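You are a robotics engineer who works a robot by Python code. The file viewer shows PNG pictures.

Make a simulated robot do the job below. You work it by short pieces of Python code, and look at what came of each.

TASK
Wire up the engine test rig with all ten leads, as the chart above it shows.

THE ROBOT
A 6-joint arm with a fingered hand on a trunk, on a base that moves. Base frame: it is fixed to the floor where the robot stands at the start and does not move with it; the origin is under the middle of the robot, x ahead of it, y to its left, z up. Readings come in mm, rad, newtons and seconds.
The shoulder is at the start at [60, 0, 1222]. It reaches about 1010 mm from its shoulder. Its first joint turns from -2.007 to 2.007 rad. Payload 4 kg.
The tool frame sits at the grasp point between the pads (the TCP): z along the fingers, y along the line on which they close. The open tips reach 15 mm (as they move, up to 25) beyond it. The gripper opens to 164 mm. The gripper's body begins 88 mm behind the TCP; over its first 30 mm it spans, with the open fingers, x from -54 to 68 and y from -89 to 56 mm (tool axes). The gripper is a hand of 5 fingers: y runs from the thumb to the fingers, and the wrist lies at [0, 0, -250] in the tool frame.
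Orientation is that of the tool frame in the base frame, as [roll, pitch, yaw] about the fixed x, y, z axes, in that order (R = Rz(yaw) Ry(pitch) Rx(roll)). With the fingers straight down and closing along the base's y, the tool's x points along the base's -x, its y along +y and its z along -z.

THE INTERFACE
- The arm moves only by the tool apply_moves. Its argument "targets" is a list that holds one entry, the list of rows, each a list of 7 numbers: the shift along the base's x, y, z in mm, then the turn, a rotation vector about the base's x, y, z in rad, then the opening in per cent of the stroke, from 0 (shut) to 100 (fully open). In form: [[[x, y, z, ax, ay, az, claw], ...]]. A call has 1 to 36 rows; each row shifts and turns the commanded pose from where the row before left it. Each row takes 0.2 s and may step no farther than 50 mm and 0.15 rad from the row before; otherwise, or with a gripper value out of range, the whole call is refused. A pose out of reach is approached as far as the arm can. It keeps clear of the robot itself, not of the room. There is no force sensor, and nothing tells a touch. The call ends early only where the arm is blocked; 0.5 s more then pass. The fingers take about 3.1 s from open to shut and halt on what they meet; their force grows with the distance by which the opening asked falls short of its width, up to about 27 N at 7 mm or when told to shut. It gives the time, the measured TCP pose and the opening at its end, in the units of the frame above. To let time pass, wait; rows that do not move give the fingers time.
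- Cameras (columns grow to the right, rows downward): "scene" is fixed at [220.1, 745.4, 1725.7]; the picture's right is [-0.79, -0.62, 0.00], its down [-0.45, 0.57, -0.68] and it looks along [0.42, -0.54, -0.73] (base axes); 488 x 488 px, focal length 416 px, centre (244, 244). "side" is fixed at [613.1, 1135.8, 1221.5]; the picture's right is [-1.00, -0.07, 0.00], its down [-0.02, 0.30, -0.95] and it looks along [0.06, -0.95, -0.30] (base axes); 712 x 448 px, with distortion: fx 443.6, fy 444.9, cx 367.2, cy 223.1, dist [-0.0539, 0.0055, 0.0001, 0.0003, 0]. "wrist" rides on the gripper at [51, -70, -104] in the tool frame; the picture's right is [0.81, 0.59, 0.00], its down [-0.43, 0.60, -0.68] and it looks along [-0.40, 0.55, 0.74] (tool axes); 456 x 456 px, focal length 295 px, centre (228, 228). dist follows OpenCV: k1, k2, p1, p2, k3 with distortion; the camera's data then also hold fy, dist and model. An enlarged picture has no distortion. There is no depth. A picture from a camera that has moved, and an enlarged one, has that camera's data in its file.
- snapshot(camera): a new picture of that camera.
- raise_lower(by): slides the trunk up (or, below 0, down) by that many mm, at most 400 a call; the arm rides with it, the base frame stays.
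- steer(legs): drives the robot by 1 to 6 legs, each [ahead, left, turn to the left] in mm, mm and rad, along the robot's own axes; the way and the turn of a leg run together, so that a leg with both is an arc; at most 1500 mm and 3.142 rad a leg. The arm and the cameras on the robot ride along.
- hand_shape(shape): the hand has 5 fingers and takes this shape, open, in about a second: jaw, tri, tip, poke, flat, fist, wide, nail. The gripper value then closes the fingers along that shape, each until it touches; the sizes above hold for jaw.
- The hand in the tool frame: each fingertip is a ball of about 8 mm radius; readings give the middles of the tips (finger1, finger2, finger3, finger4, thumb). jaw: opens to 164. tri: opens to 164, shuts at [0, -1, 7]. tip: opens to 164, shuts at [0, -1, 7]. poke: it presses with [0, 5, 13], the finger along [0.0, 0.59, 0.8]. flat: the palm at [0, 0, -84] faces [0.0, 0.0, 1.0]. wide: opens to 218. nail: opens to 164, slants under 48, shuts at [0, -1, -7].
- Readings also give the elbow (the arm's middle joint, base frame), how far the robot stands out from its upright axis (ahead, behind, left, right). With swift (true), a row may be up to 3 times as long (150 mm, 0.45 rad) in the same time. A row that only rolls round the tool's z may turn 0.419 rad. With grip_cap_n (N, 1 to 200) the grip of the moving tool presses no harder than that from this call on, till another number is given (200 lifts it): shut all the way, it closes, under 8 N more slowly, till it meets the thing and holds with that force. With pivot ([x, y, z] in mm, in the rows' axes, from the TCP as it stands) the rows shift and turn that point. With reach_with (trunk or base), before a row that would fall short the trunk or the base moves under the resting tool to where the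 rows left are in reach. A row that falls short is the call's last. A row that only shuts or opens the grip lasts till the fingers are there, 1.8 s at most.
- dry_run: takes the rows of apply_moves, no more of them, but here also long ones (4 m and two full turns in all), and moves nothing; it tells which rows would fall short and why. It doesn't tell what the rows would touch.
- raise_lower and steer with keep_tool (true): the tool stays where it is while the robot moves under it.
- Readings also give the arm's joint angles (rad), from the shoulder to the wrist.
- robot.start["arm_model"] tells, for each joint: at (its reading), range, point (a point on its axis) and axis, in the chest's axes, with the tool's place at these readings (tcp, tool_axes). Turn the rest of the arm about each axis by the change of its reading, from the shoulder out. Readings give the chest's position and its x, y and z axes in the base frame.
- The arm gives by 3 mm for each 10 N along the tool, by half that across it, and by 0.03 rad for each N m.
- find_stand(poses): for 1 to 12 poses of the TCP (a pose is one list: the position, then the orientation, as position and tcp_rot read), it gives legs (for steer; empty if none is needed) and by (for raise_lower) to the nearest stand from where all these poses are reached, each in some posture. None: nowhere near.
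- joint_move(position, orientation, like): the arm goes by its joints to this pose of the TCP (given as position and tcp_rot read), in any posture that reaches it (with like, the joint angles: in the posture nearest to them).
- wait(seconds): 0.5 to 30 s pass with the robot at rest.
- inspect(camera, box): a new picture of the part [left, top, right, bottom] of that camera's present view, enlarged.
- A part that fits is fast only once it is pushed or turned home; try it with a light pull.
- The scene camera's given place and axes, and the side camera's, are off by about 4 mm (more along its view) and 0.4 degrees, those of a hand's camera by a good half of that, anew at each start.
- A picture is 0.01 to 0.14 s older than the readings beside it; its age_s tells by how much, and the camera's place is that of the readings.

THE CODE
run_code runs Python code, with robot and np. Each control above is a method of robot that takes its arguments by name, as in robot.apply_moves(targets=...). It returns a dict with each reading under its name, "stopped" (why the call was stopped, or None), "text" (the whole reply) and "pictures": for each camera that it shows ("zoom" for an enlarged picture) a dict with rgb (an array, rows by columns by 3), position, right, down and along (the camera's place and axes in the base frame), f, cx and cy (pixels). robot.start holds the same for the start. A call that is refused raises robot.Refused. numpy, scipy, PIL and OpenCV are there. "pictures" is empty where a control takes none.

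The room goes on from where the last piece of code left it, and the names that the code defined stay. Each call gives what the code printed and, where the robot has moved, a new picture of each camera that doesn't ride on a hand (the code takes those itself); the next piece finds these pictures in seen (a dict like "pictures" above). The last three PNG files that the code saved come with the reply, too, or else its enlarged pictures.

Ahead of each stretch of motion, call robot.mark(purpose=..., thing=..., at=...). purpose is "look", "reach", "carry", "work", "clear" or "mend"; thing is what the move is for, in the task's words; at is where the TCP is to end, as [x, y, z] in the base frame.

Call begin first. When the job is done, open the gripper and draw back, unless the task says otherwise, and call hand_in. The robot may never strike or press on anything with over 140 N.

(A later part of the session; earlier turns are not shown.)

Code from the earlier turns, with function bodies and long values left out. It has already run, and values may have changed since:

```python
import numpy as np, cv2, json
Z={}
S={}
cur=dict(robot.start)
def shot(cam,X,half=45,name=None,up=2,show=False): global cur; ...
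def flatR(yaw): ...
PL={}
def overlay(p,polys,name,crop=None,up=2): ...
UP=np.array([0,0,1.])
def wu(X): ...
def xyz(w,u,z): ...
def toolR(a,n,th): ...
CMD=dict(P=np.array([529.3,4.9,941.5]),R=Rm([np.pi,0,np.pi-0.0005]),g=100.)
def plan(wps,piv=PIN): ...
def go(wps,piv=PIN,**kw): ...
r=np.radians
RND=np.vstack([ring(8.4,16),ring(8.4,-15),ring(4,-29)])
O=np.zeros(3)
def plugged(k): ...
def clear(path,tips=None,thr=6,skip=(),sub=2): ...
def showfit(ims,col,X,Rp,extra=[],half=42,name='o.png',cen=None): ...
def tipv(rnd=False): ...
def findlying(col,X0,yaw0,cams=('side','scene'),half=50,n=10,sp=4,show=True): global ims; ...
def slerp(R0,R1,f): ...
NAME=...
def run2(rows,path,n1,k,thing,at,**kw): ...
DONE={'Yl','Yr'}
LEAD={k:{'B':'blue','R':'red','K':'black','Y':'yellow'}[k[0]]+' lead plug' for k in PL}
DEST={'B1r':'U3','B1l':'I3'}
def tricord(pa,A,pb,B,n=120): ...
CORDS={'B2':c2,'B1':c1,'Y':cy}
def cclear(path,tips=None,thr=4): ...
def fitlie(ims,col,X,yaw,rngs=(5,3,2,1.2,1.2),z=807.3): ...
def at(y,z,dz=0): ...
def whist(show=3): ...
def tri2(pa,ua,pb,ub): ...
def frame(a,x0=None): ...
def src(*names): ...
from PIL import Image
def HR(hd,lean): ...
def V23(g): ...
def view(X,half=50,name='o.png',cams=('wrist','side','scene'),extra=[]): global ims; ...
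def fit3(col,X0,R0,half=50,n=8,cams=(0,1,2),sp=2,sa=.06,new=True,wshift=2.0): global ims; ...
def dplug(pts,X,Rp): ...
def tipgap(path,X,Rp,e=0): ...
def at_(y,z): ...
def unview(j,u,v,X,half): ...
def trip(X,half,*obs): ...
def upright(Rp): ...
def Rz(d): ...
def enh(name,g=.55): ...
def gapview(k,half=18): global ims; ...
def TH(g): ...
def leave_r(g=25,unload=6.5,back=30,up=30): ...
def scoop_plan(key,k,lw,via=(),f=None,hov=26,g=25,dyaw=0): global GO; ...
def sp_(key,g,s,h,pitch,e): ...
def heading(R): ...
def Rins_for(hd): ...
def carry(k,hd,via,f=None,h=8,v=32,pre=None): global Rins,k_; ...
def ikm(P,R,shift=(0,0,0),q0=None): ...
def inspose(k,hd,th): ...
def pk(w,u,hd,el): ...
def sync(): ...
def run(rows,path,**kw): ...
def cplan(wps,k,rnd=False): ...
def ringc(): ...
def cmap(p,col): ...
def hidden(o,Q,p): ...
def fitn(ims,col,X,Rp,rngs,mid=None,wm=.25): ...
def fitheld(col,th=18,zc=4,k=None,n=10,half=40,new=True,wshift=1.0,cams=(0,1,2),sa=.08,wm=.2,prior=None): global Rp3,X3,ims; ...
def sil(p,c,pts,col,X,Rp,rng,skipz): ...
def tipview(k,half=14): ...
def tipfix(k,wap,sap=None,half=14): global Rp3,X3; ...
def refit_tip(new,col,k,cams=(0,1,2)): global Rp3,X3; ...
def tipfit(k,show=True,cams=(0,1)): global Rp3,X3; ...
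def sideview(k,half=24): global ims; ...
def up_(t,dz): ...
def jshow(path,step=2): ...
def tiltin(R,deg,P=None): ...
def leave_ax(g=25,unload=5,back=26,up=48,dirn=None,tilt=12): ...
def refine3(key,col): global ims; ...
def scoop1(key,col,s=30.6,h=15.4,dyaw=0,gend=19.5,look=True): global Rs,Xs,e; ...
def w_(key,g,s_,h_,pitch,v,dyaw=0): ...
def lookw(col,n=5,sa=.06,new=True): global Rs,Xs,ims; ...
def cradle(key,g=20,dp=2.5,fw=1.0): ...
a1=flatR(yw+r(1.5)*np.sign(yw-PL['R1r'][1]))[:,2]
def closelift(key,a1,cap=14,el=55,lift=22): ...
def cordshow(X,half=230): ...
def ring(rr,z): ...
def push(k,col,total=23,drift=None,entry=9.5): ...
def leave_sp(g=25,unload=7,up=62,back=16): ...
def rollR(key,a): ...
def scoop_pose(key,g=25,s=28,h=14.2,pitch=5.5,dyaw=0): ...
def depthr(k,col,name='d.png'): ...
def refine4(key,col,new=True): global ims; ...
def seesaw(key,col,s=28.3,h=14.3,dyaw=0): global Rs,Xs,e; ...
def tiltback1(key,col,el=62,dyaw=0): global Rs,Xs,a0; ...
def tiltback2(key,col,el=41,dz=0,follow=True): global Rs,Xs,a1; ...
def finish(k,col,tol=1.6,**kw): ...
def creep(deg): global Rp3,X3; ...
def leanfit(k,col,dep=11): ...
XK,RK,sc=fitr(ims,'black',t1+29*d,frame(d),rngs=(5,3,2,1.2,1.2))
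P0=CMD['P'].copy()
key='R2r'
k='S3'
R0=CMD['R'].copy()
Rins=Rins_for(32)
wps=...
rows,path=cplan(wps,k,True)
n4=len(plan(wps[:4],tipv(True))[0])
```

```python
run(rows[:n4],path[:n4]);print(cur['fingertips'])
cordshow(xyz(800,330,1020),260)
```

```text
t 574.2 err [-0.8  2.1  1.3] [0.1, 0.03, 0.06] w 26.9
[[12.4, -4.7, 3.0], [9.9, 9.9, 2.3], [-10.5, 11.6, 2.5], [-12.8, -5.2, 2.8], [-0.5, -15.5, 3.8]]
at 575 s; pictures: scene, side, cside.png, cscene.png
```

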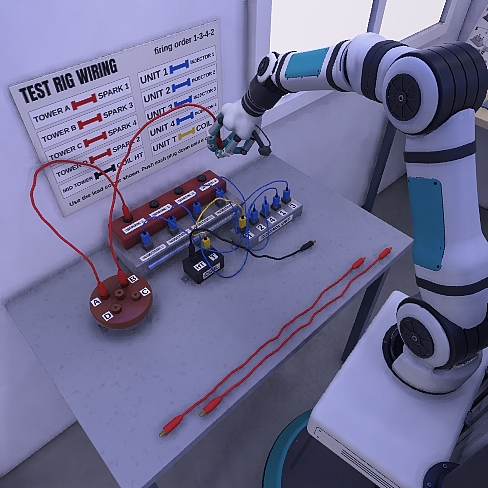

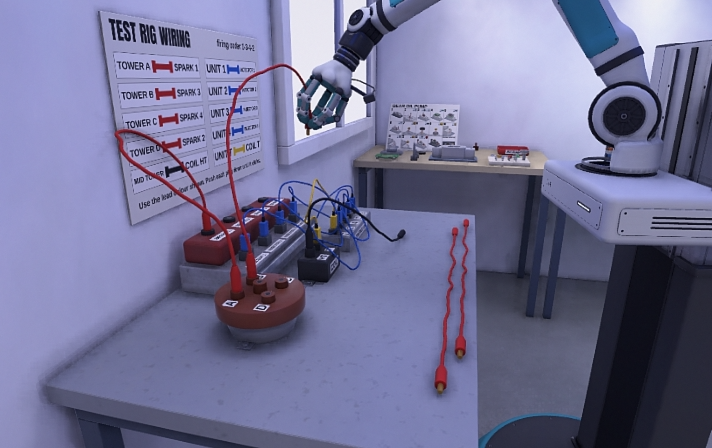

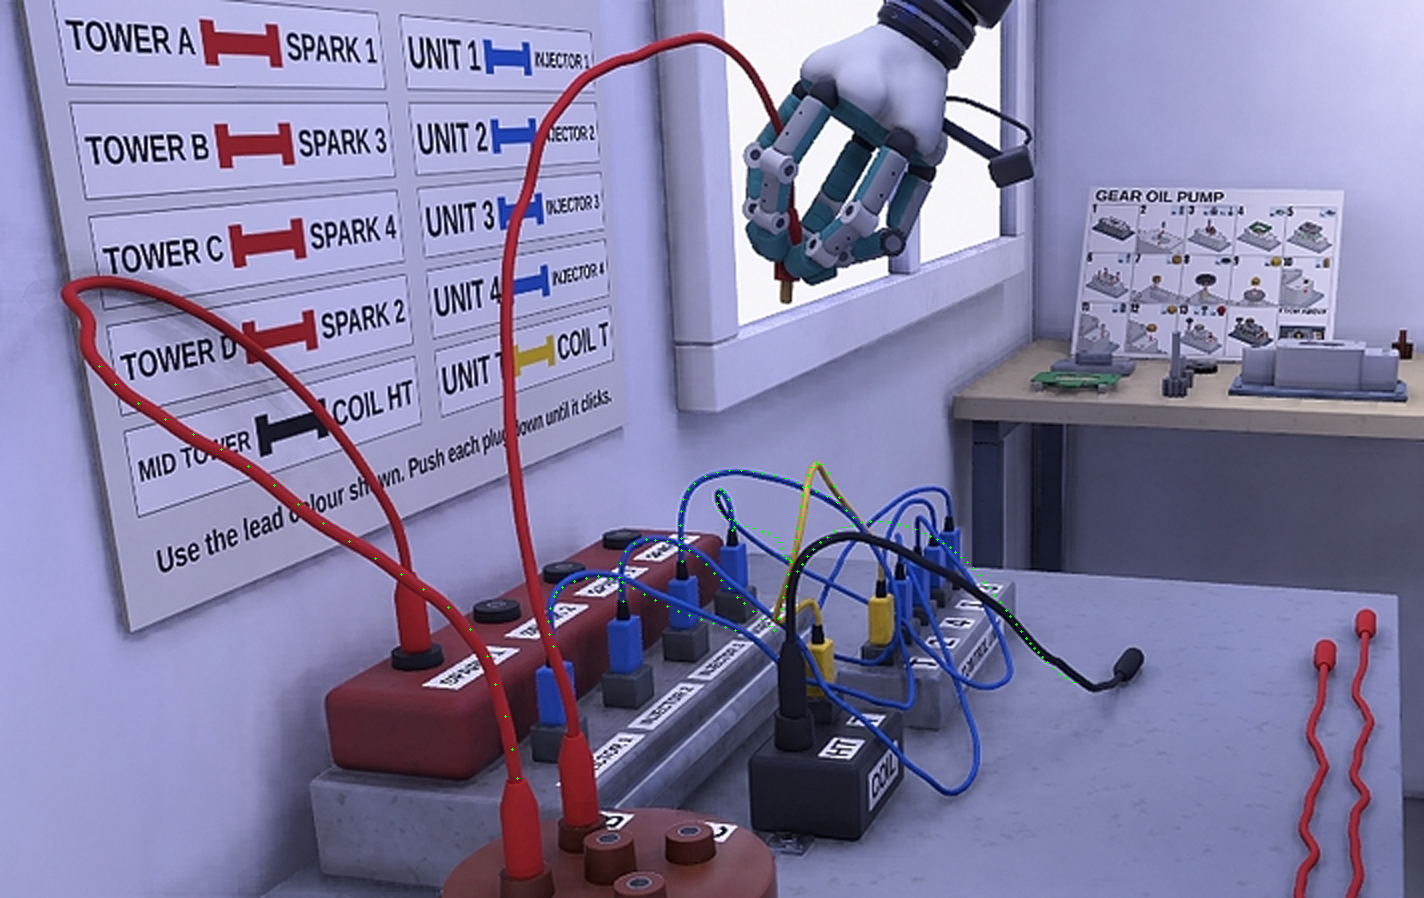

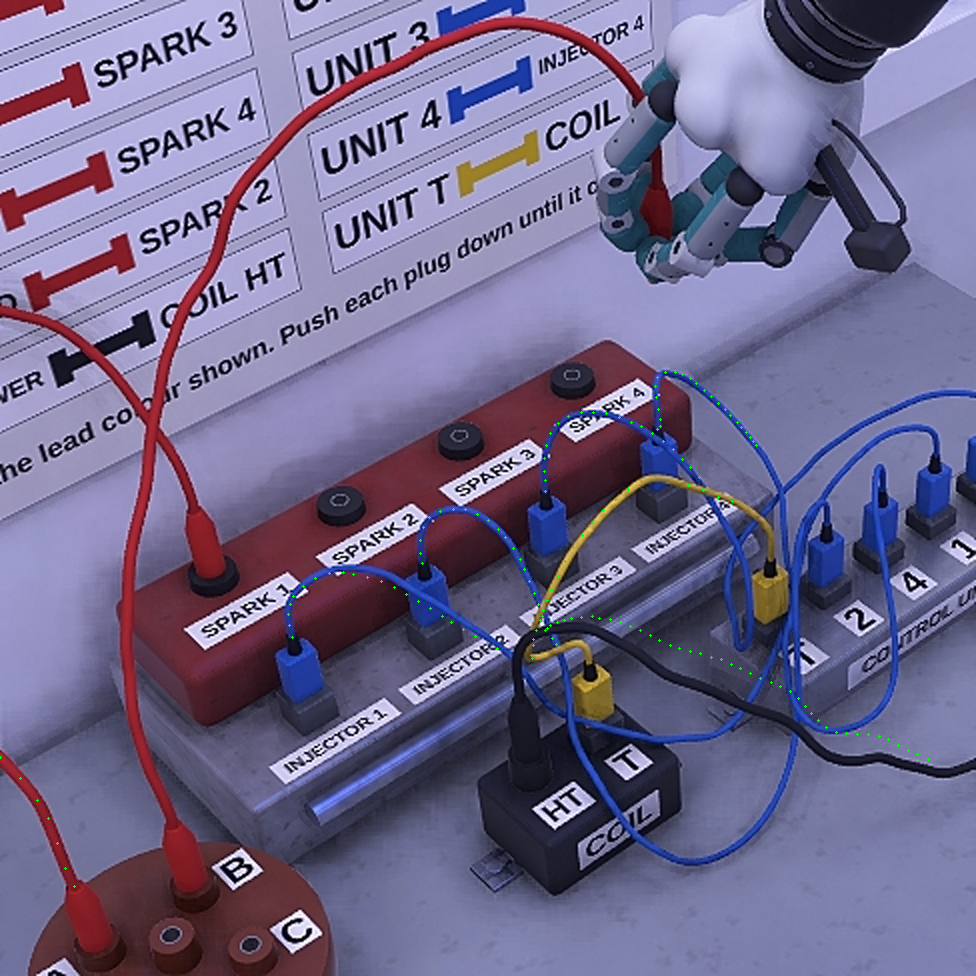

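```python
fitheld('red',prior=True,wshift=0,n=6)
Rins=Rins_for(32)
wps=[(xyz(915,242,1030),Rins,None,36),(S[k]+[0,0,50],Rins,None,25),(S[k]+[0,0,13],Rins,None,14)]
rows,path=cplan(wps,k,True);jshow(path)
```

```text
[62, 6, 59, 47, 35, 6] [ 801.2  210.2 1094.9] [4.9 2.2] | [61, 6, 60, 45, 35, 6] [ 801.1  210.2 1094.9] [4.8 2.2] | [61, 6, 60, 45, 35, 6] [ 801.1  210.2 1094.9] [4.8 2.2] | 
theta 28.3 skew 0.6 tips in plug [[13.3, -3.2, 0.1], [10.8, 9.4, -7.4], [-9.5, 11.0, -8.3], [-11.9, -3.7, -0.1], [0.3, -12.3, 5.8]]
10 rows; path {} {} | home {'sS3/f1.7': (5.0, 0), 'sS3/f4.7': (5.4, 0), 'sS3/f5.7': (-0.6, 0)}
max step 9.0 at 2 J5 [45.0, 48.0, 51.0, 51.0, 49.0] J4 [31.0, 26.0, 23.0, 23.0, 24.0] J6 end -54.0 J3 max 86.0
at 575 s; pictures: scene, side, o.png
```

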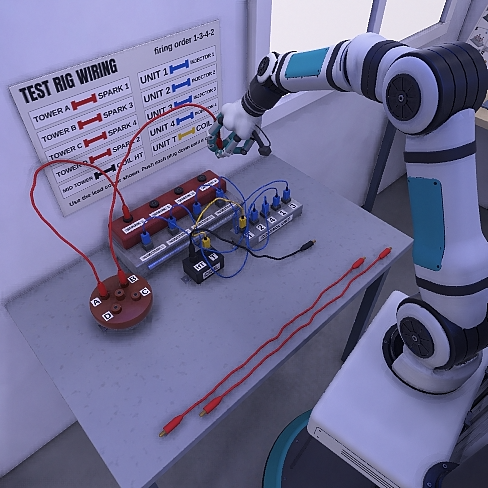

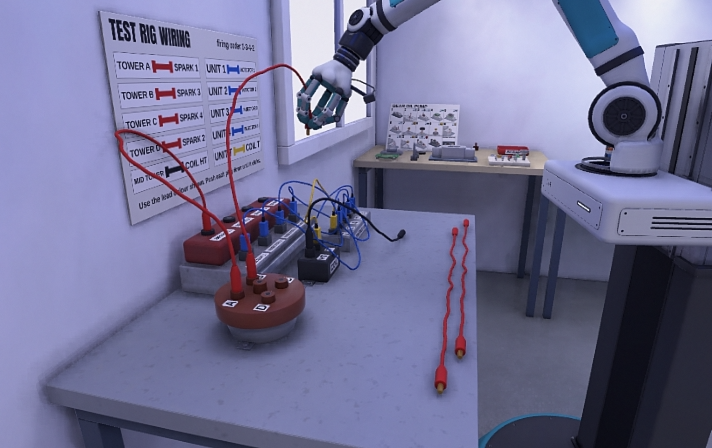

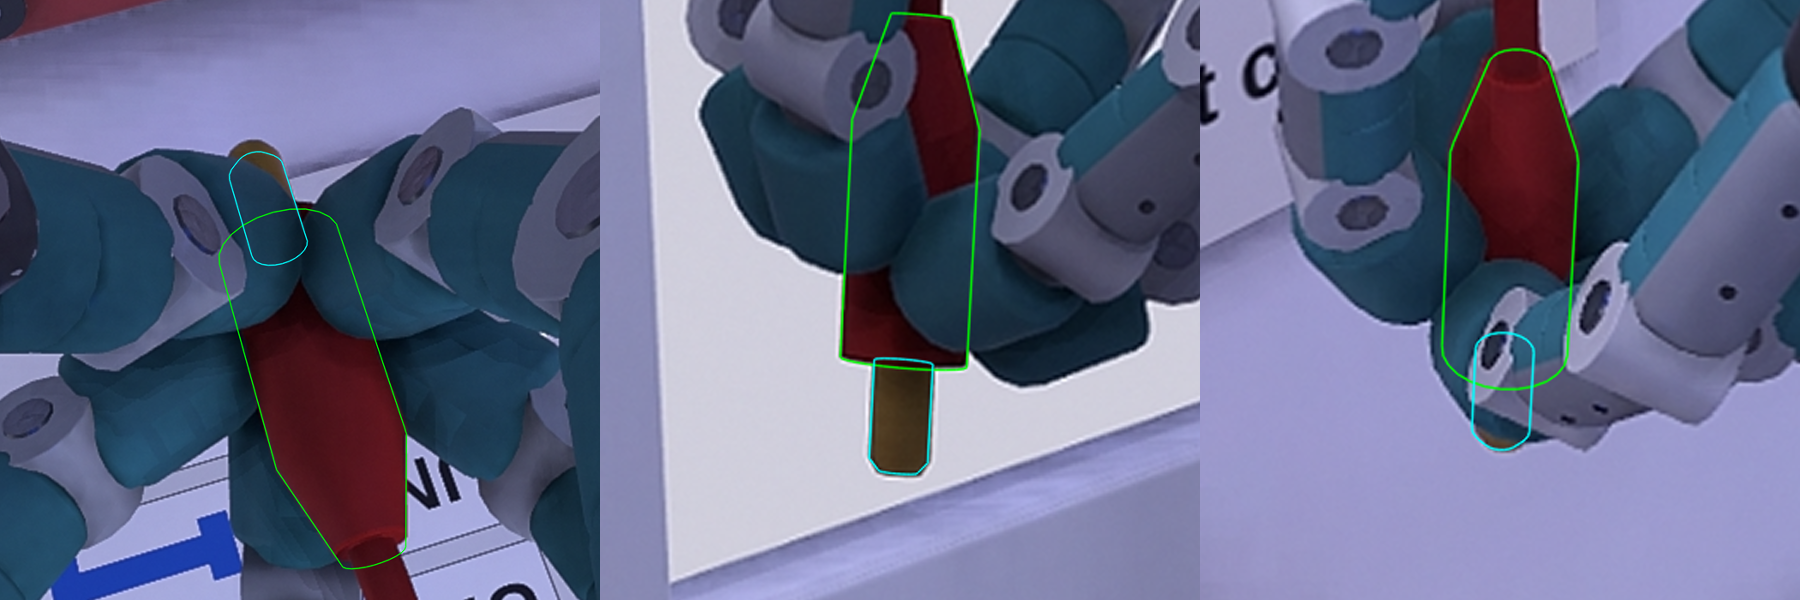

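```python
run(rows,path);print(cur['fingertips']);fitheld('red',k=k,prior=True,wm=.02,n=6);tipfit(k)
```

```text
t 577.6 err [0.5 3.  0.7] [0.29, -0.1, -0.19] w 26.5
[[13.1, -4.0, 2.5], [9.9, 9.9, 2.3], [-10.5, 11.6, 2.5], [-12.8, -5.2, 2.8], [-0.5, -15.5, 3.8]]
wrist [ 0.9 -1.9] 0.22; side [ 0.  -0.1] 0.17; scene [0.1 0.1] 0.2; 
[59, 15, 47, 34, 37, 0] [ 1.6  1.1 12.8] [-0.3  1.9] | [58, 14, 48, 34, 37, 0] [ 1.6  1.1 12.9] [-0.2  1.9] | [58, 14, 48, 34, 37, 0] [ 1.6  1.1 12.9] [-0.2  1.9] | 
theta 27.8 skew 2.2 tips in plug [[15.1, -2.9, 0.2], [12.1, 9.3, -6.5], [-8.2, 10.9, -7.9], [-10.8, -3.8, 0.1], [1.3, -12.4, 6.2]]
tip-socket (w,u,z) [ 1.6  1.1 12.8] lean w,u deg [-0.3  1.9] 
pin [17, 46] moved [ 0.2 -0.1 -0.6] tip-socket (w,u,z) [ 1.8  1.  12.3] lean w,u deg [-0.1  1.7]
at 578 s; pictures: scene, side, o.png, t.png
```

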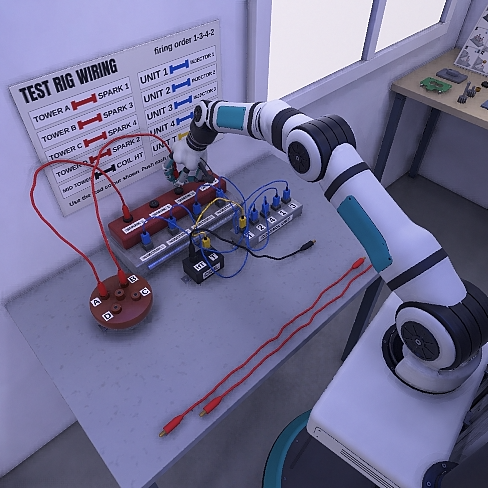

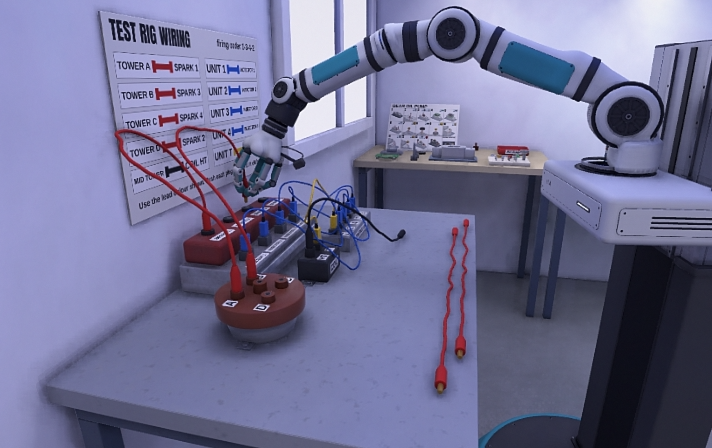

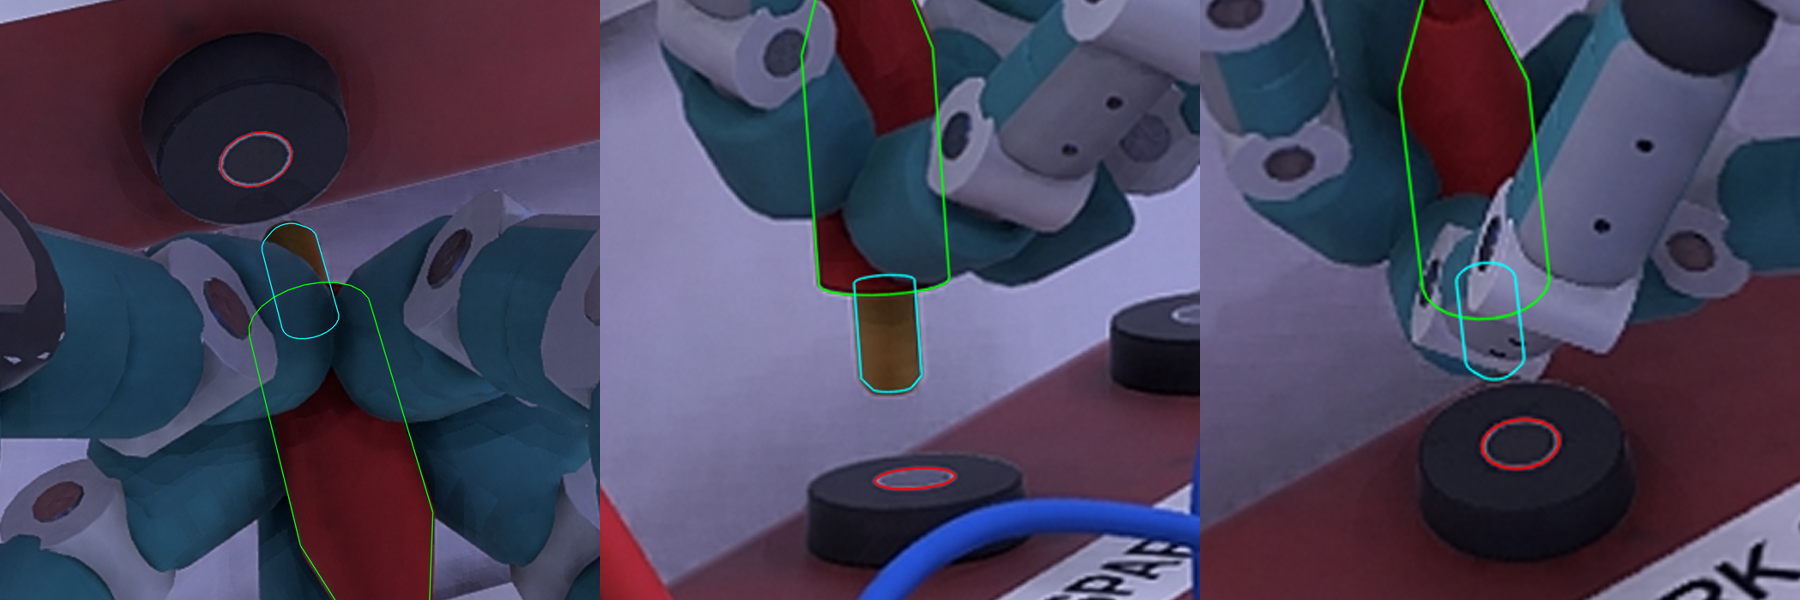

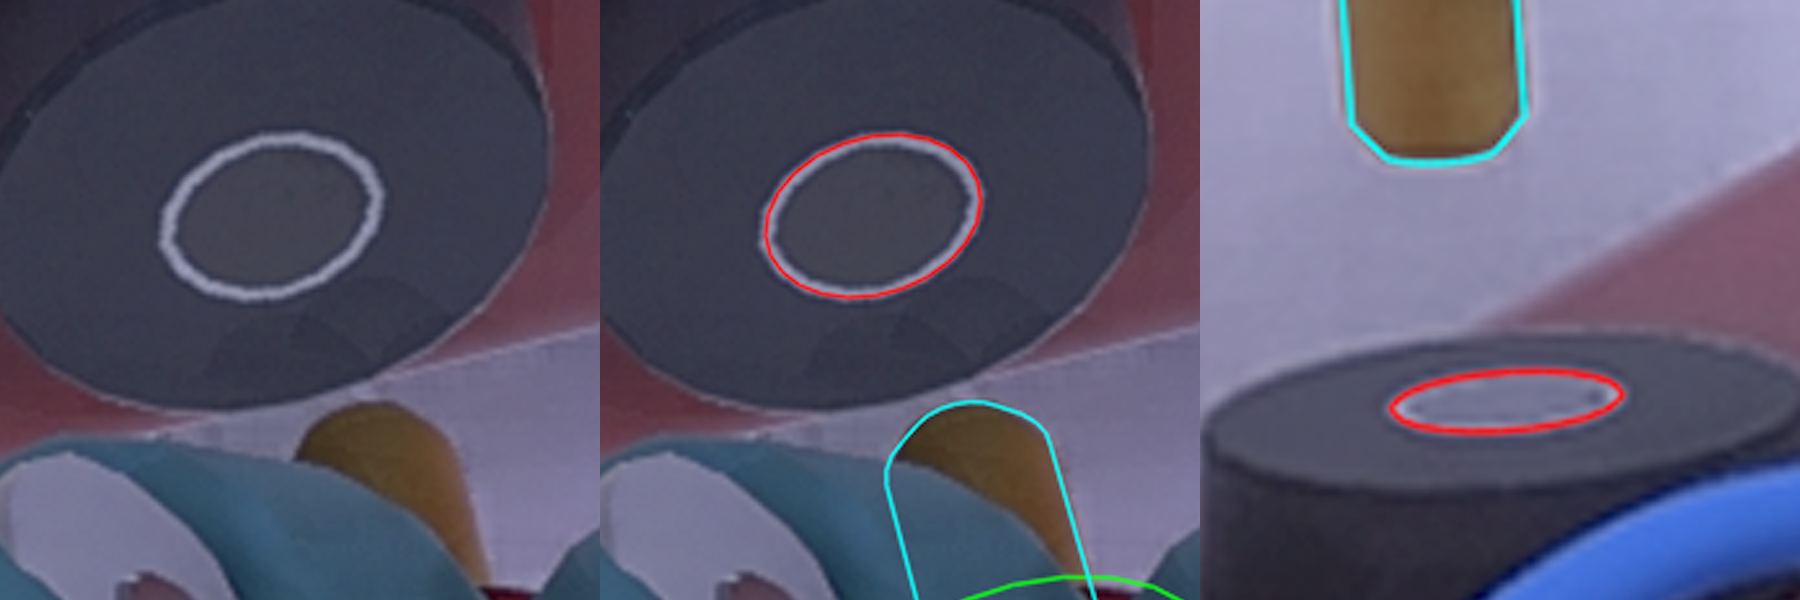

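```python
finish(k,'red')
```

```text
clear {} home {'sS3/f5.7': (3.4, 0)}
t 578.9 err [-1.3  2.7  1.2] [0.03, 0.13, -0.1] w 25.7
wrist [ 0.3 -2. ] 0.17; side [-0.1  0. ] 0.15; scene [-0.   0.2] 0.17; 
[39, 13, 51, 39, 38, 0] [-0.1 -0.6  4. ] [0.1 0.4] | [38, 13, 52, 39, 37, 0] [-0.1 -0.6  4. ] [0.1 0.4] | 
theta 27.0 skew 2.4 tips in plug [[16.2, -4.2, -0.1], [13.3, 8.1, -6.7], [-7.1, 9.7, -8.2], [-9.7, -5.1, -0.4], [2.3, -13.8, 5.7]]
tip-socket (w,u,z) [-0.1 -0.6  4. ] lean w,u deg [0.1 0.4] 
pin [15, 45] moved [ 0.2 -0.3 -0.5] tip-socket (w,u,z) [ 0.1 -0.9  3.6] lean w,u deg [0.3 0.1] 
clear {}
t 580.7 err [0.3 1.2 3.3] [0.1, -0.25, -0.1] w 25.7
t 582.2 err [-1.5 -0.2  7.5] [0.04, -0.28, -0.21] w 26.3
[[12.1, -3.2, 2.0], [9.8, 9.8, 3.4], [-10.5, 11.6, 2.5], [-13.1, -3.7, 1.9], [-0.6, -13.1, 2.4]] -9.3
at 582 s; pictures: scene, side, t.png, o.png
```

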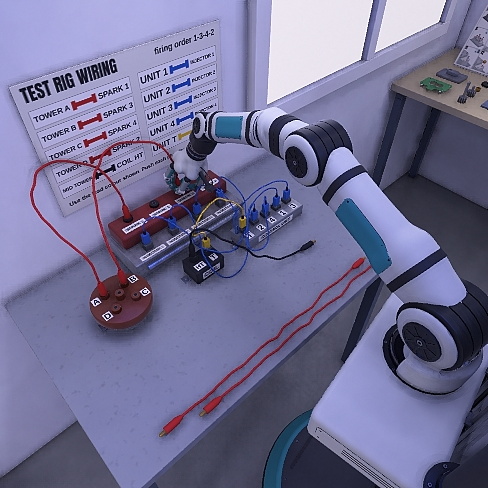

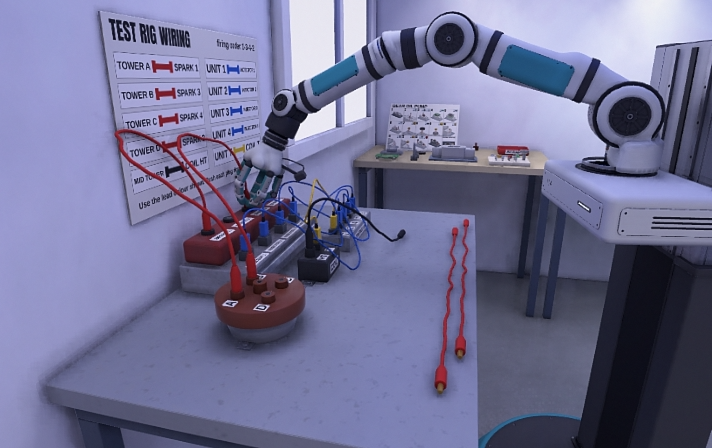

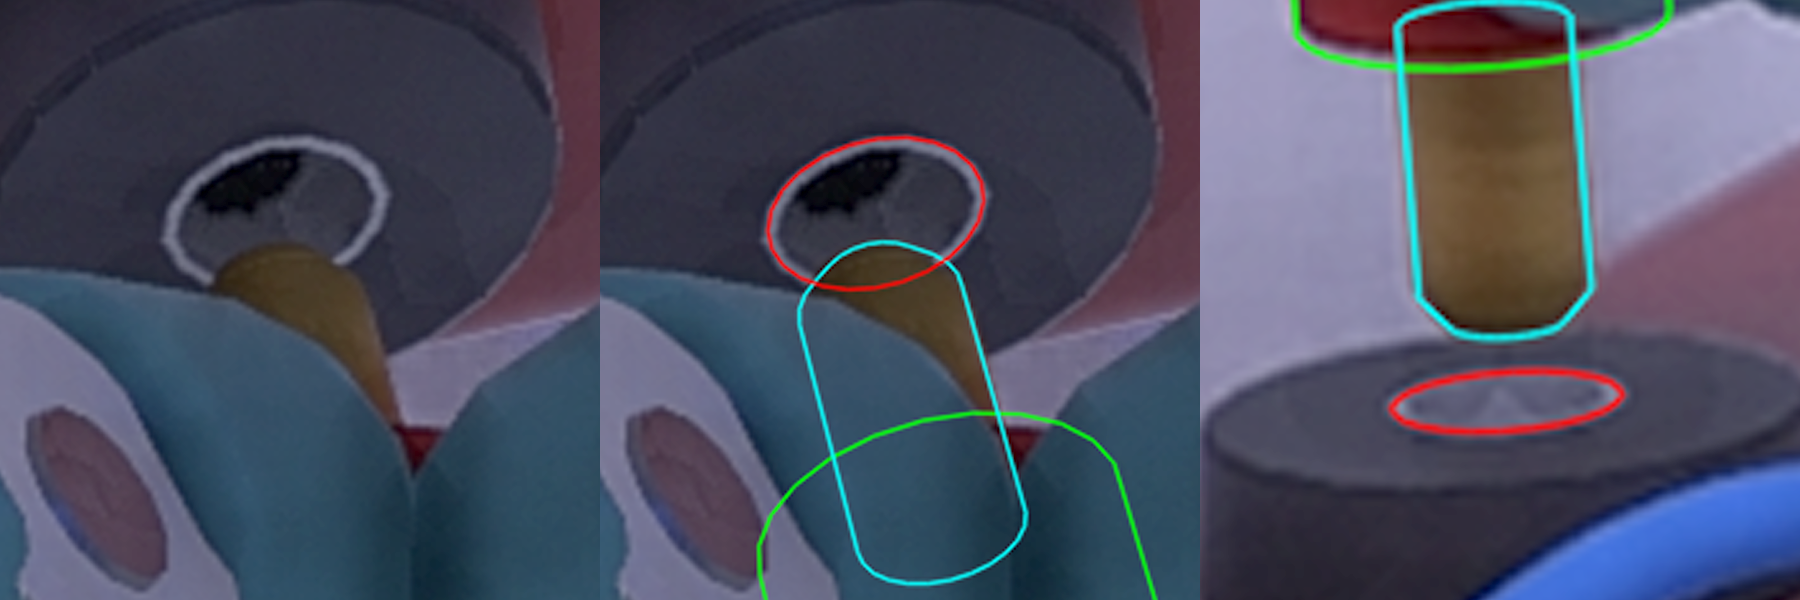

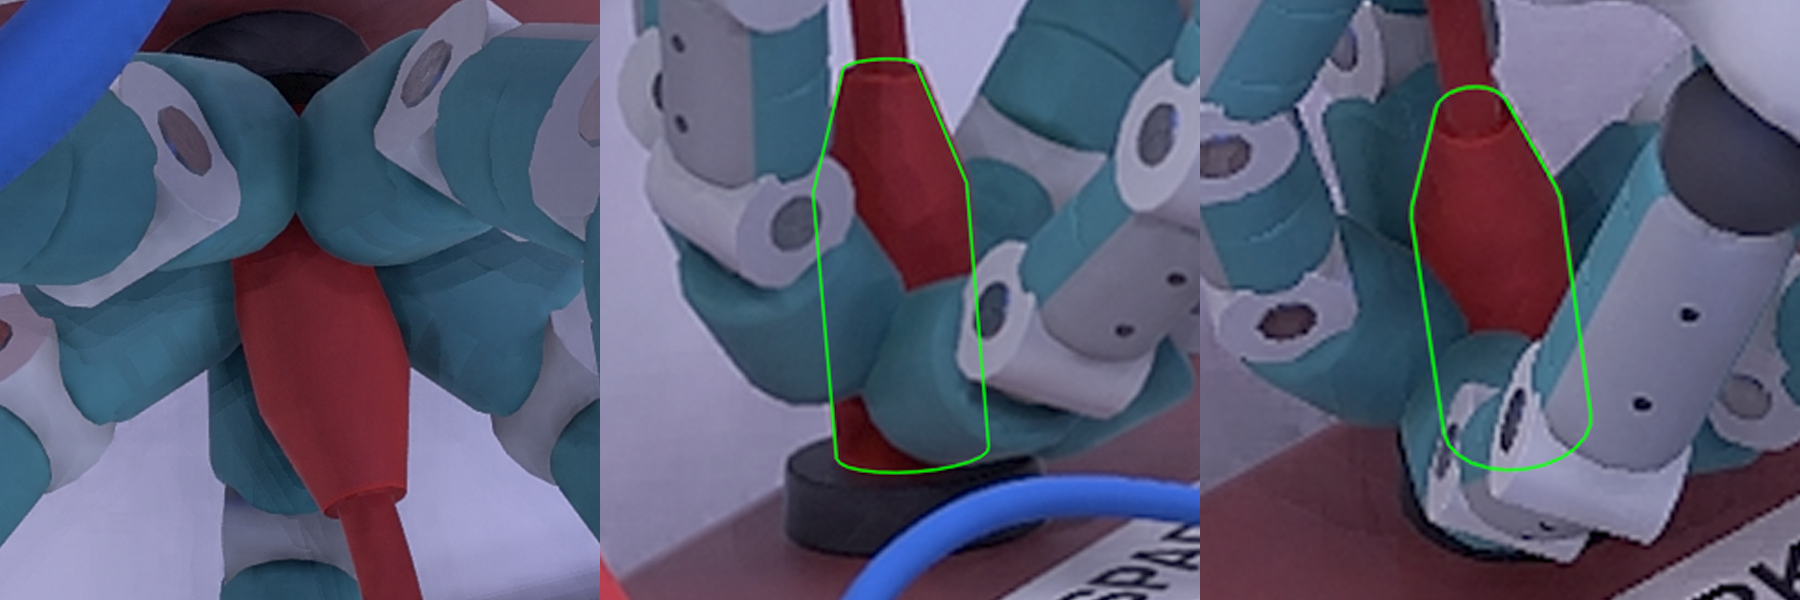

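```python
leanfit(k,'red',14);plugged(k)
print(wu(XK),wu(RK[:,2]))
c0=xyz(597,60,815)
ims=[shot(c,c0,75) for c in('side','scene')]
Image.fromarray(np.hstack([overlay(p,[(RND@RK.T+XK,(0,255,0))],None,(c0,70)) for p in ims])).save('o.png');enh('o.png',.7)
```

```text
[60, 54, 40] top leans (w,u) deg [-1.7  1.5] depth 14.6
[596.1  43.  810.8] [-0.1 -1.  -0.3]
at 582 s; pictures: o.png
```

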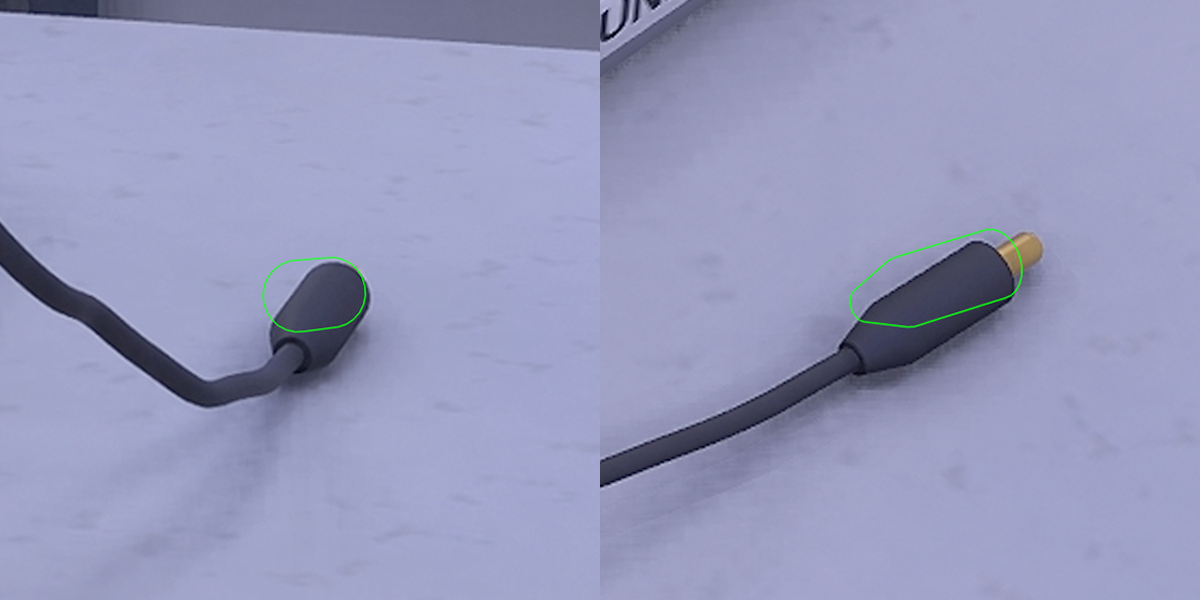

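```python
X,yaw=findlying('black',xyz(591,46,807.3),r(-92-9),n=12);X,yaw=fitlie(ims,'black',X,yaw);PL['Kr']=(X,yaw);print(wu(X),np.degrees(yaw)+9)
showfit(ims,'black',X,flatR(yaw),half=50)
cordshow(xyz(660,210,880),190)
```

```text
inliers 171 fit n [60, 114] mad 0.16 X(wu) [594.1  47.7 807.1] axis [-0.094, -0.995, 0.024]
[593.9  47.8 807.3] -94.61103401525058
at 582 s; pictures: o.png, cside.png, cscene.png
```

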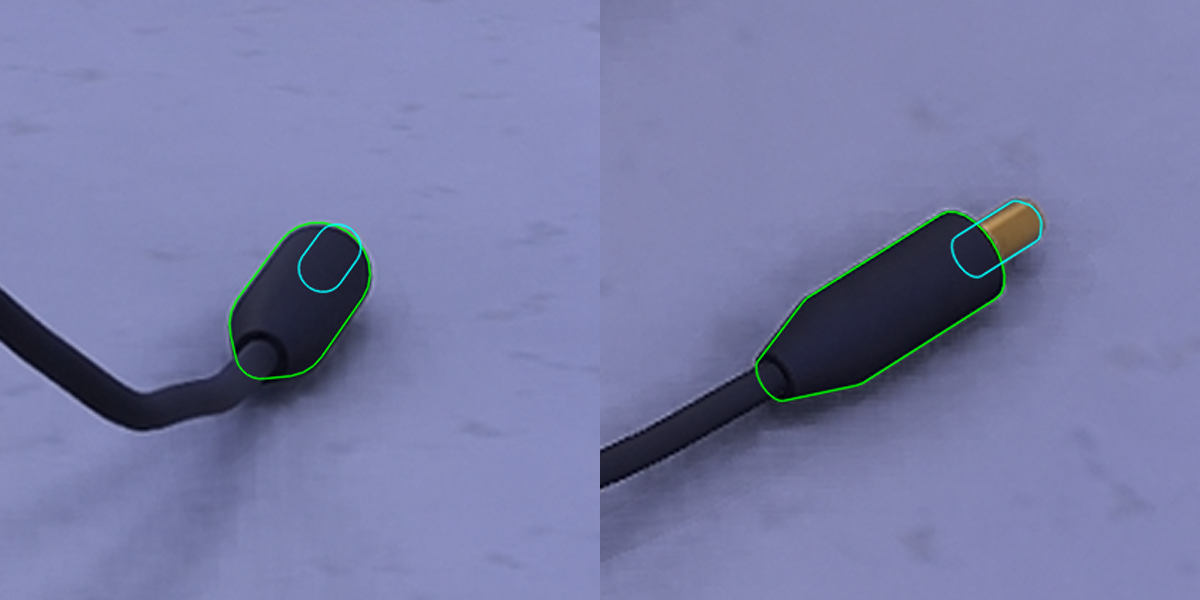

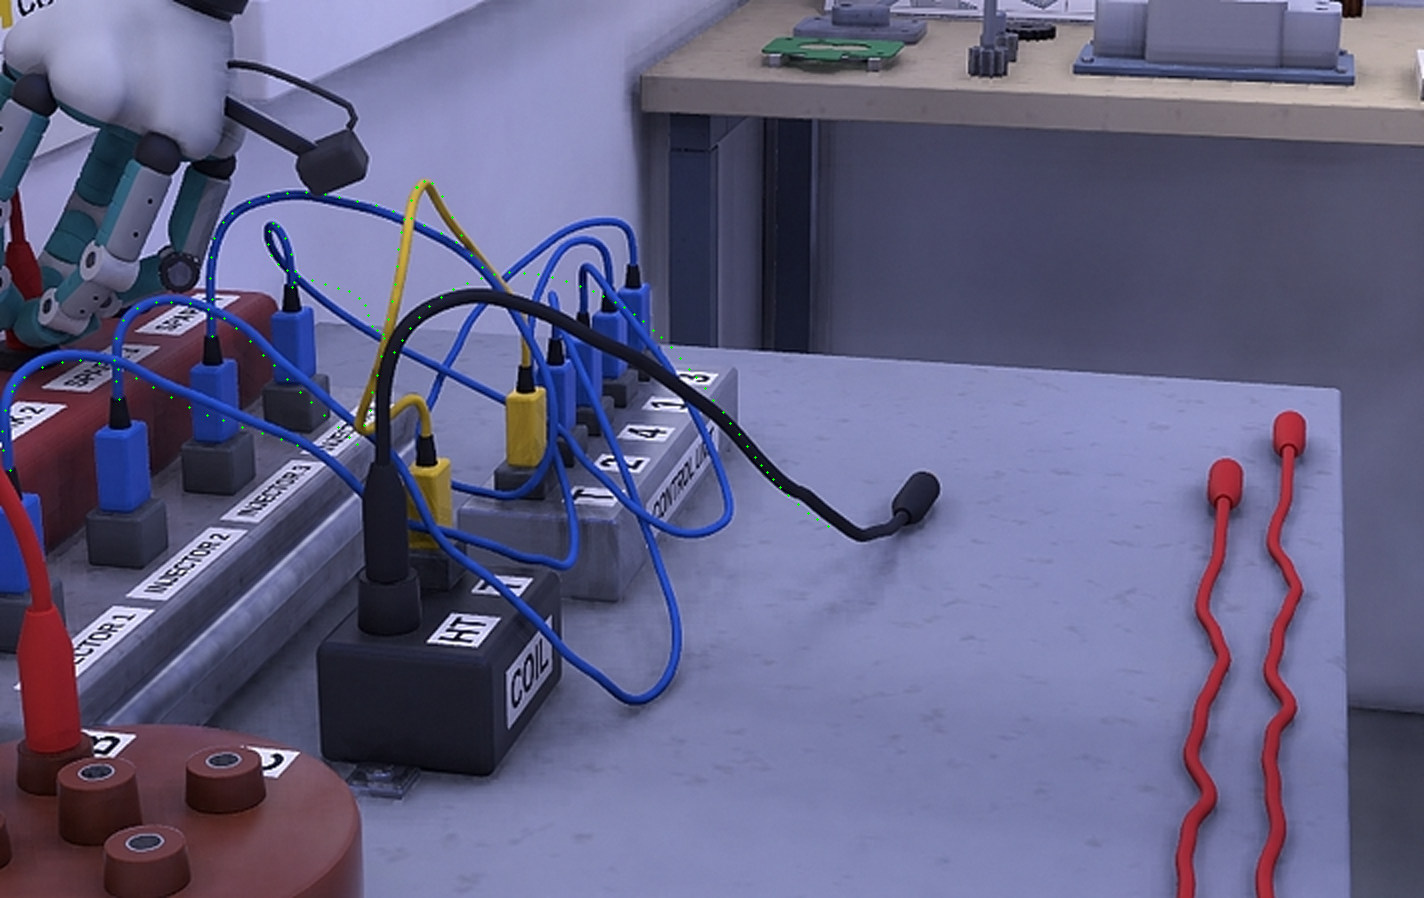

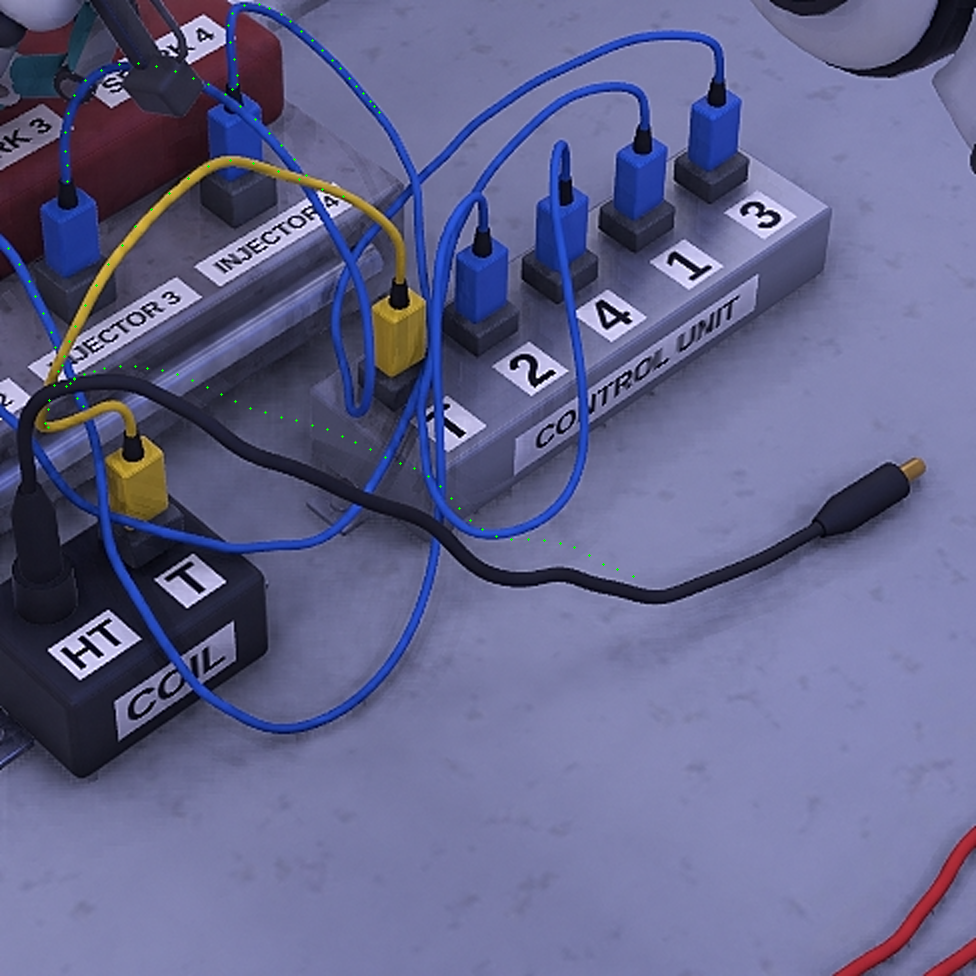

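```python
CORDS['K']=tricord(Z['cside'],[(384,440),(388,370),(410,322),(480,295),(540,315),(630,358),(720,415),(780,485),(805,497),(860,535),(897,518)],Z['cscene'],[(27,470),(28,420),(50,388),(120,382),(200,415),(250,452),(340,490),(425,520),(490,575),(560,575),(655,597),(740,570),(815,532)])
print(np.array([wu(x) for x in CORDS['K'][::14]]).round(0).tolist())
CORDS['R2']=dens3([xyz(793,550,926),xyz(797,548,980),xyz(815,540,1030)]) if 'dens3' in globals() else np.linspace(xyz(793,550,926),xyz(805,545,1030),30)
TT=np.array([[12.4,-4.7,3.0],[9.9,9.9,2.3],[-10.5,11.6,2.5],[-12.8,-5.2,2.8],[-0.5,-15.5,3.8]])
def homepose(k,hd,th,zr=-1.5):
    R_=HR(hd,th);return S[k]+[0,0,16-zr]-R_@[0,-1,3],R_
def scan(k,ths=(15,25,35),hds=range(-100,101,10)):
    for th in ths:
        o=[]
        for hd in hds:
            P_,R_=homepose(k,hd,th);pp=[(P_+[0,0,z],R_,0) for z in(0,10,25,45)]
            c=clear(pp,TT,9,skip=('s'+k,),sub=1);c.update({q:v for q,v in cclear(pp,TT,9).items() if q[0]=='R'})
            m=min(c.items(),key=lambda t:t[1][0]) if c else ('',(9,0))
            o.append('%d:%.0f%s(%.0f)'%(hd,m[1][0],m[0],ikm(P_,R_)[0]))
        print(th,' '.join(o))
scan('M')
```

```text
[[752.0, 358.0, 924.0], [748.0, 357.0, 955.0], [732.0, 339.0, 974.0], [707.0, 319.0, 967.0], [681.0, 308.0, 952.0], [658.0, 281.0, 931.0], [640.0, 253.0, 901.0], [624.0, 227.0, 870.0], [608.0, 181.0, 839.0], [598.0, 129.0, 817.0]]
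15 -100:-9R1/f1(5) -90:-11R2/f2(9) -80:-9R1/f1(13) -70:-10pA/f1.5(17) -60:-9pA/f1.5(21) -50:-4pA/f1.5(26) -40:1pA/f1.5(30) -30:1pB/f3.5(34) -20:-5R1/f2(37) -10:-11R1/f2(40) 0:-10R2/f3(43) 10:-7R2/f3(45) 20:-3pA/f2.5(46) 30:2pA/f2.5(46) 40:1pB/f4.5(45) 50:-4pB/f4.5(43) 60:-9pB/f4.5(40) 70:-10pB/f4.5(37) 80:-16R2/palm(33) 90:-15R2/palm(29) 100:-12R2/palm(25)
25 -100:-14R1/palm(-9) -90:-5R1/palm(-1) -80:-11pA/f1.4(5) -70:-11pA/f1.4(12) -60:-8pA/f1.5(19) -50:-3pA/f1.5(25) -40:2R1/f2(32) -30:-2R1/f2(38) -20:-7R1/f2(44) -10:-7R1/f2(50) 0:-6pB/f3.5(55) 10:-7R2/f3(55) 20:-4R2/f3(54) 30:2R2/f3(54) 40:3pB/f4.5(55) 50:-3pB/f4.5(55) 60:-8pB/f4.5(50) 70:-11pB/f4.5(44) 80:-10pB/f4.4(38) 90:-10R2/palm(31) 100:-15R2/palm(25)
35 -100:-11R1/palm(-99) -90:-6pA/f1.4(-15) -80:-10pA/f1.4(-3) -70:-11pA/f1.5(6) -60:-8pA/f1.5(14) -50:-2pA/f1.5(23) -40:-1R1/f2(31) -30:-4R1/f2(39) -20:-2R1/f2(46) -10:-1pA/f2.5(53) 0:-1pB/f3.5(49) 10:-2pB/f3.5(47) 20:-2R2/f3(46) 30:-2R2/f3(46) 40:2R2/f3(47) 50:-2pB/f4.5(50) 60:-8pB/f4.5(53) 70:-12pB/f4.5(46) 80:-10pB/f4.4(38) 90:-9R2/palm(30) 100:-18R2/palm(22)
at 582 s; pictures: none, as the robot has not moved
```

```python
CORDS['R2']=np.linspace(xyz(793,550,926),xyz(805,545,1030),30)
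path=scoop_plan('Kr','S3',leave_sp(up=70,back=22),via=[xyz(820,200,1075),xyz(650,110,1030),xyz(596,55,930)],f=[.15,.6,.95]);jshow(path)
```

```text
23 {} {} | pick {} {} every row is in reach
max step 7.0 at 5 J5 [45.0, 46.0, 47.0, 48.0, 49.0, 51.0, 51.0, 50.0, 45.0, 40.0, 34.0, 31.0] J4 [22.0, 22.0, 22.0, 22.0, 21.0, 19.0, 15.0, 9.0, 3.0, -6.0, -9.0, -10.0] J6 end -103.0 J3 max 109.0
at 582 s; pictures: scene, side
```

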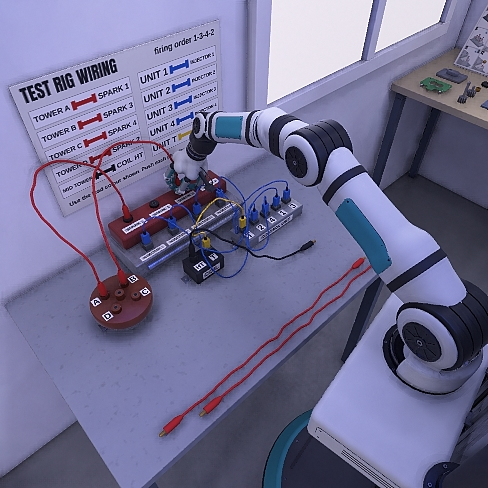

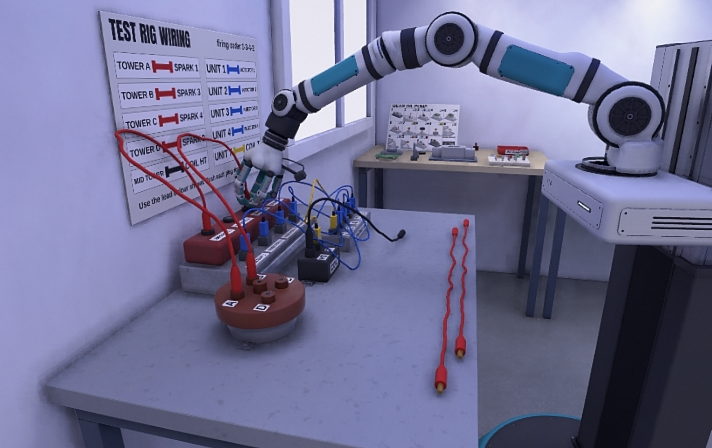

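```python
run2(*GO);depthr('S3','red');refine4('Kr','black')
```

```text
t 583.8 err [-1.2  3.1  1.2] [0.01, -0.35, -0.21] w 40.0
t 587.5 err [-0.3  0.3  1.8] [0.29, 0.11, -0.12] w 40.4
S3 [131, 0, 114, 0] tip-socket (w,u,z) [ -0.3   0.3 -14.4] lean w,u deg [-0.   0.2] 
101 moved [-0.1  0.1  0. ] -0.6
at 588 s; pictures: scene, side, d.png, o.png
```

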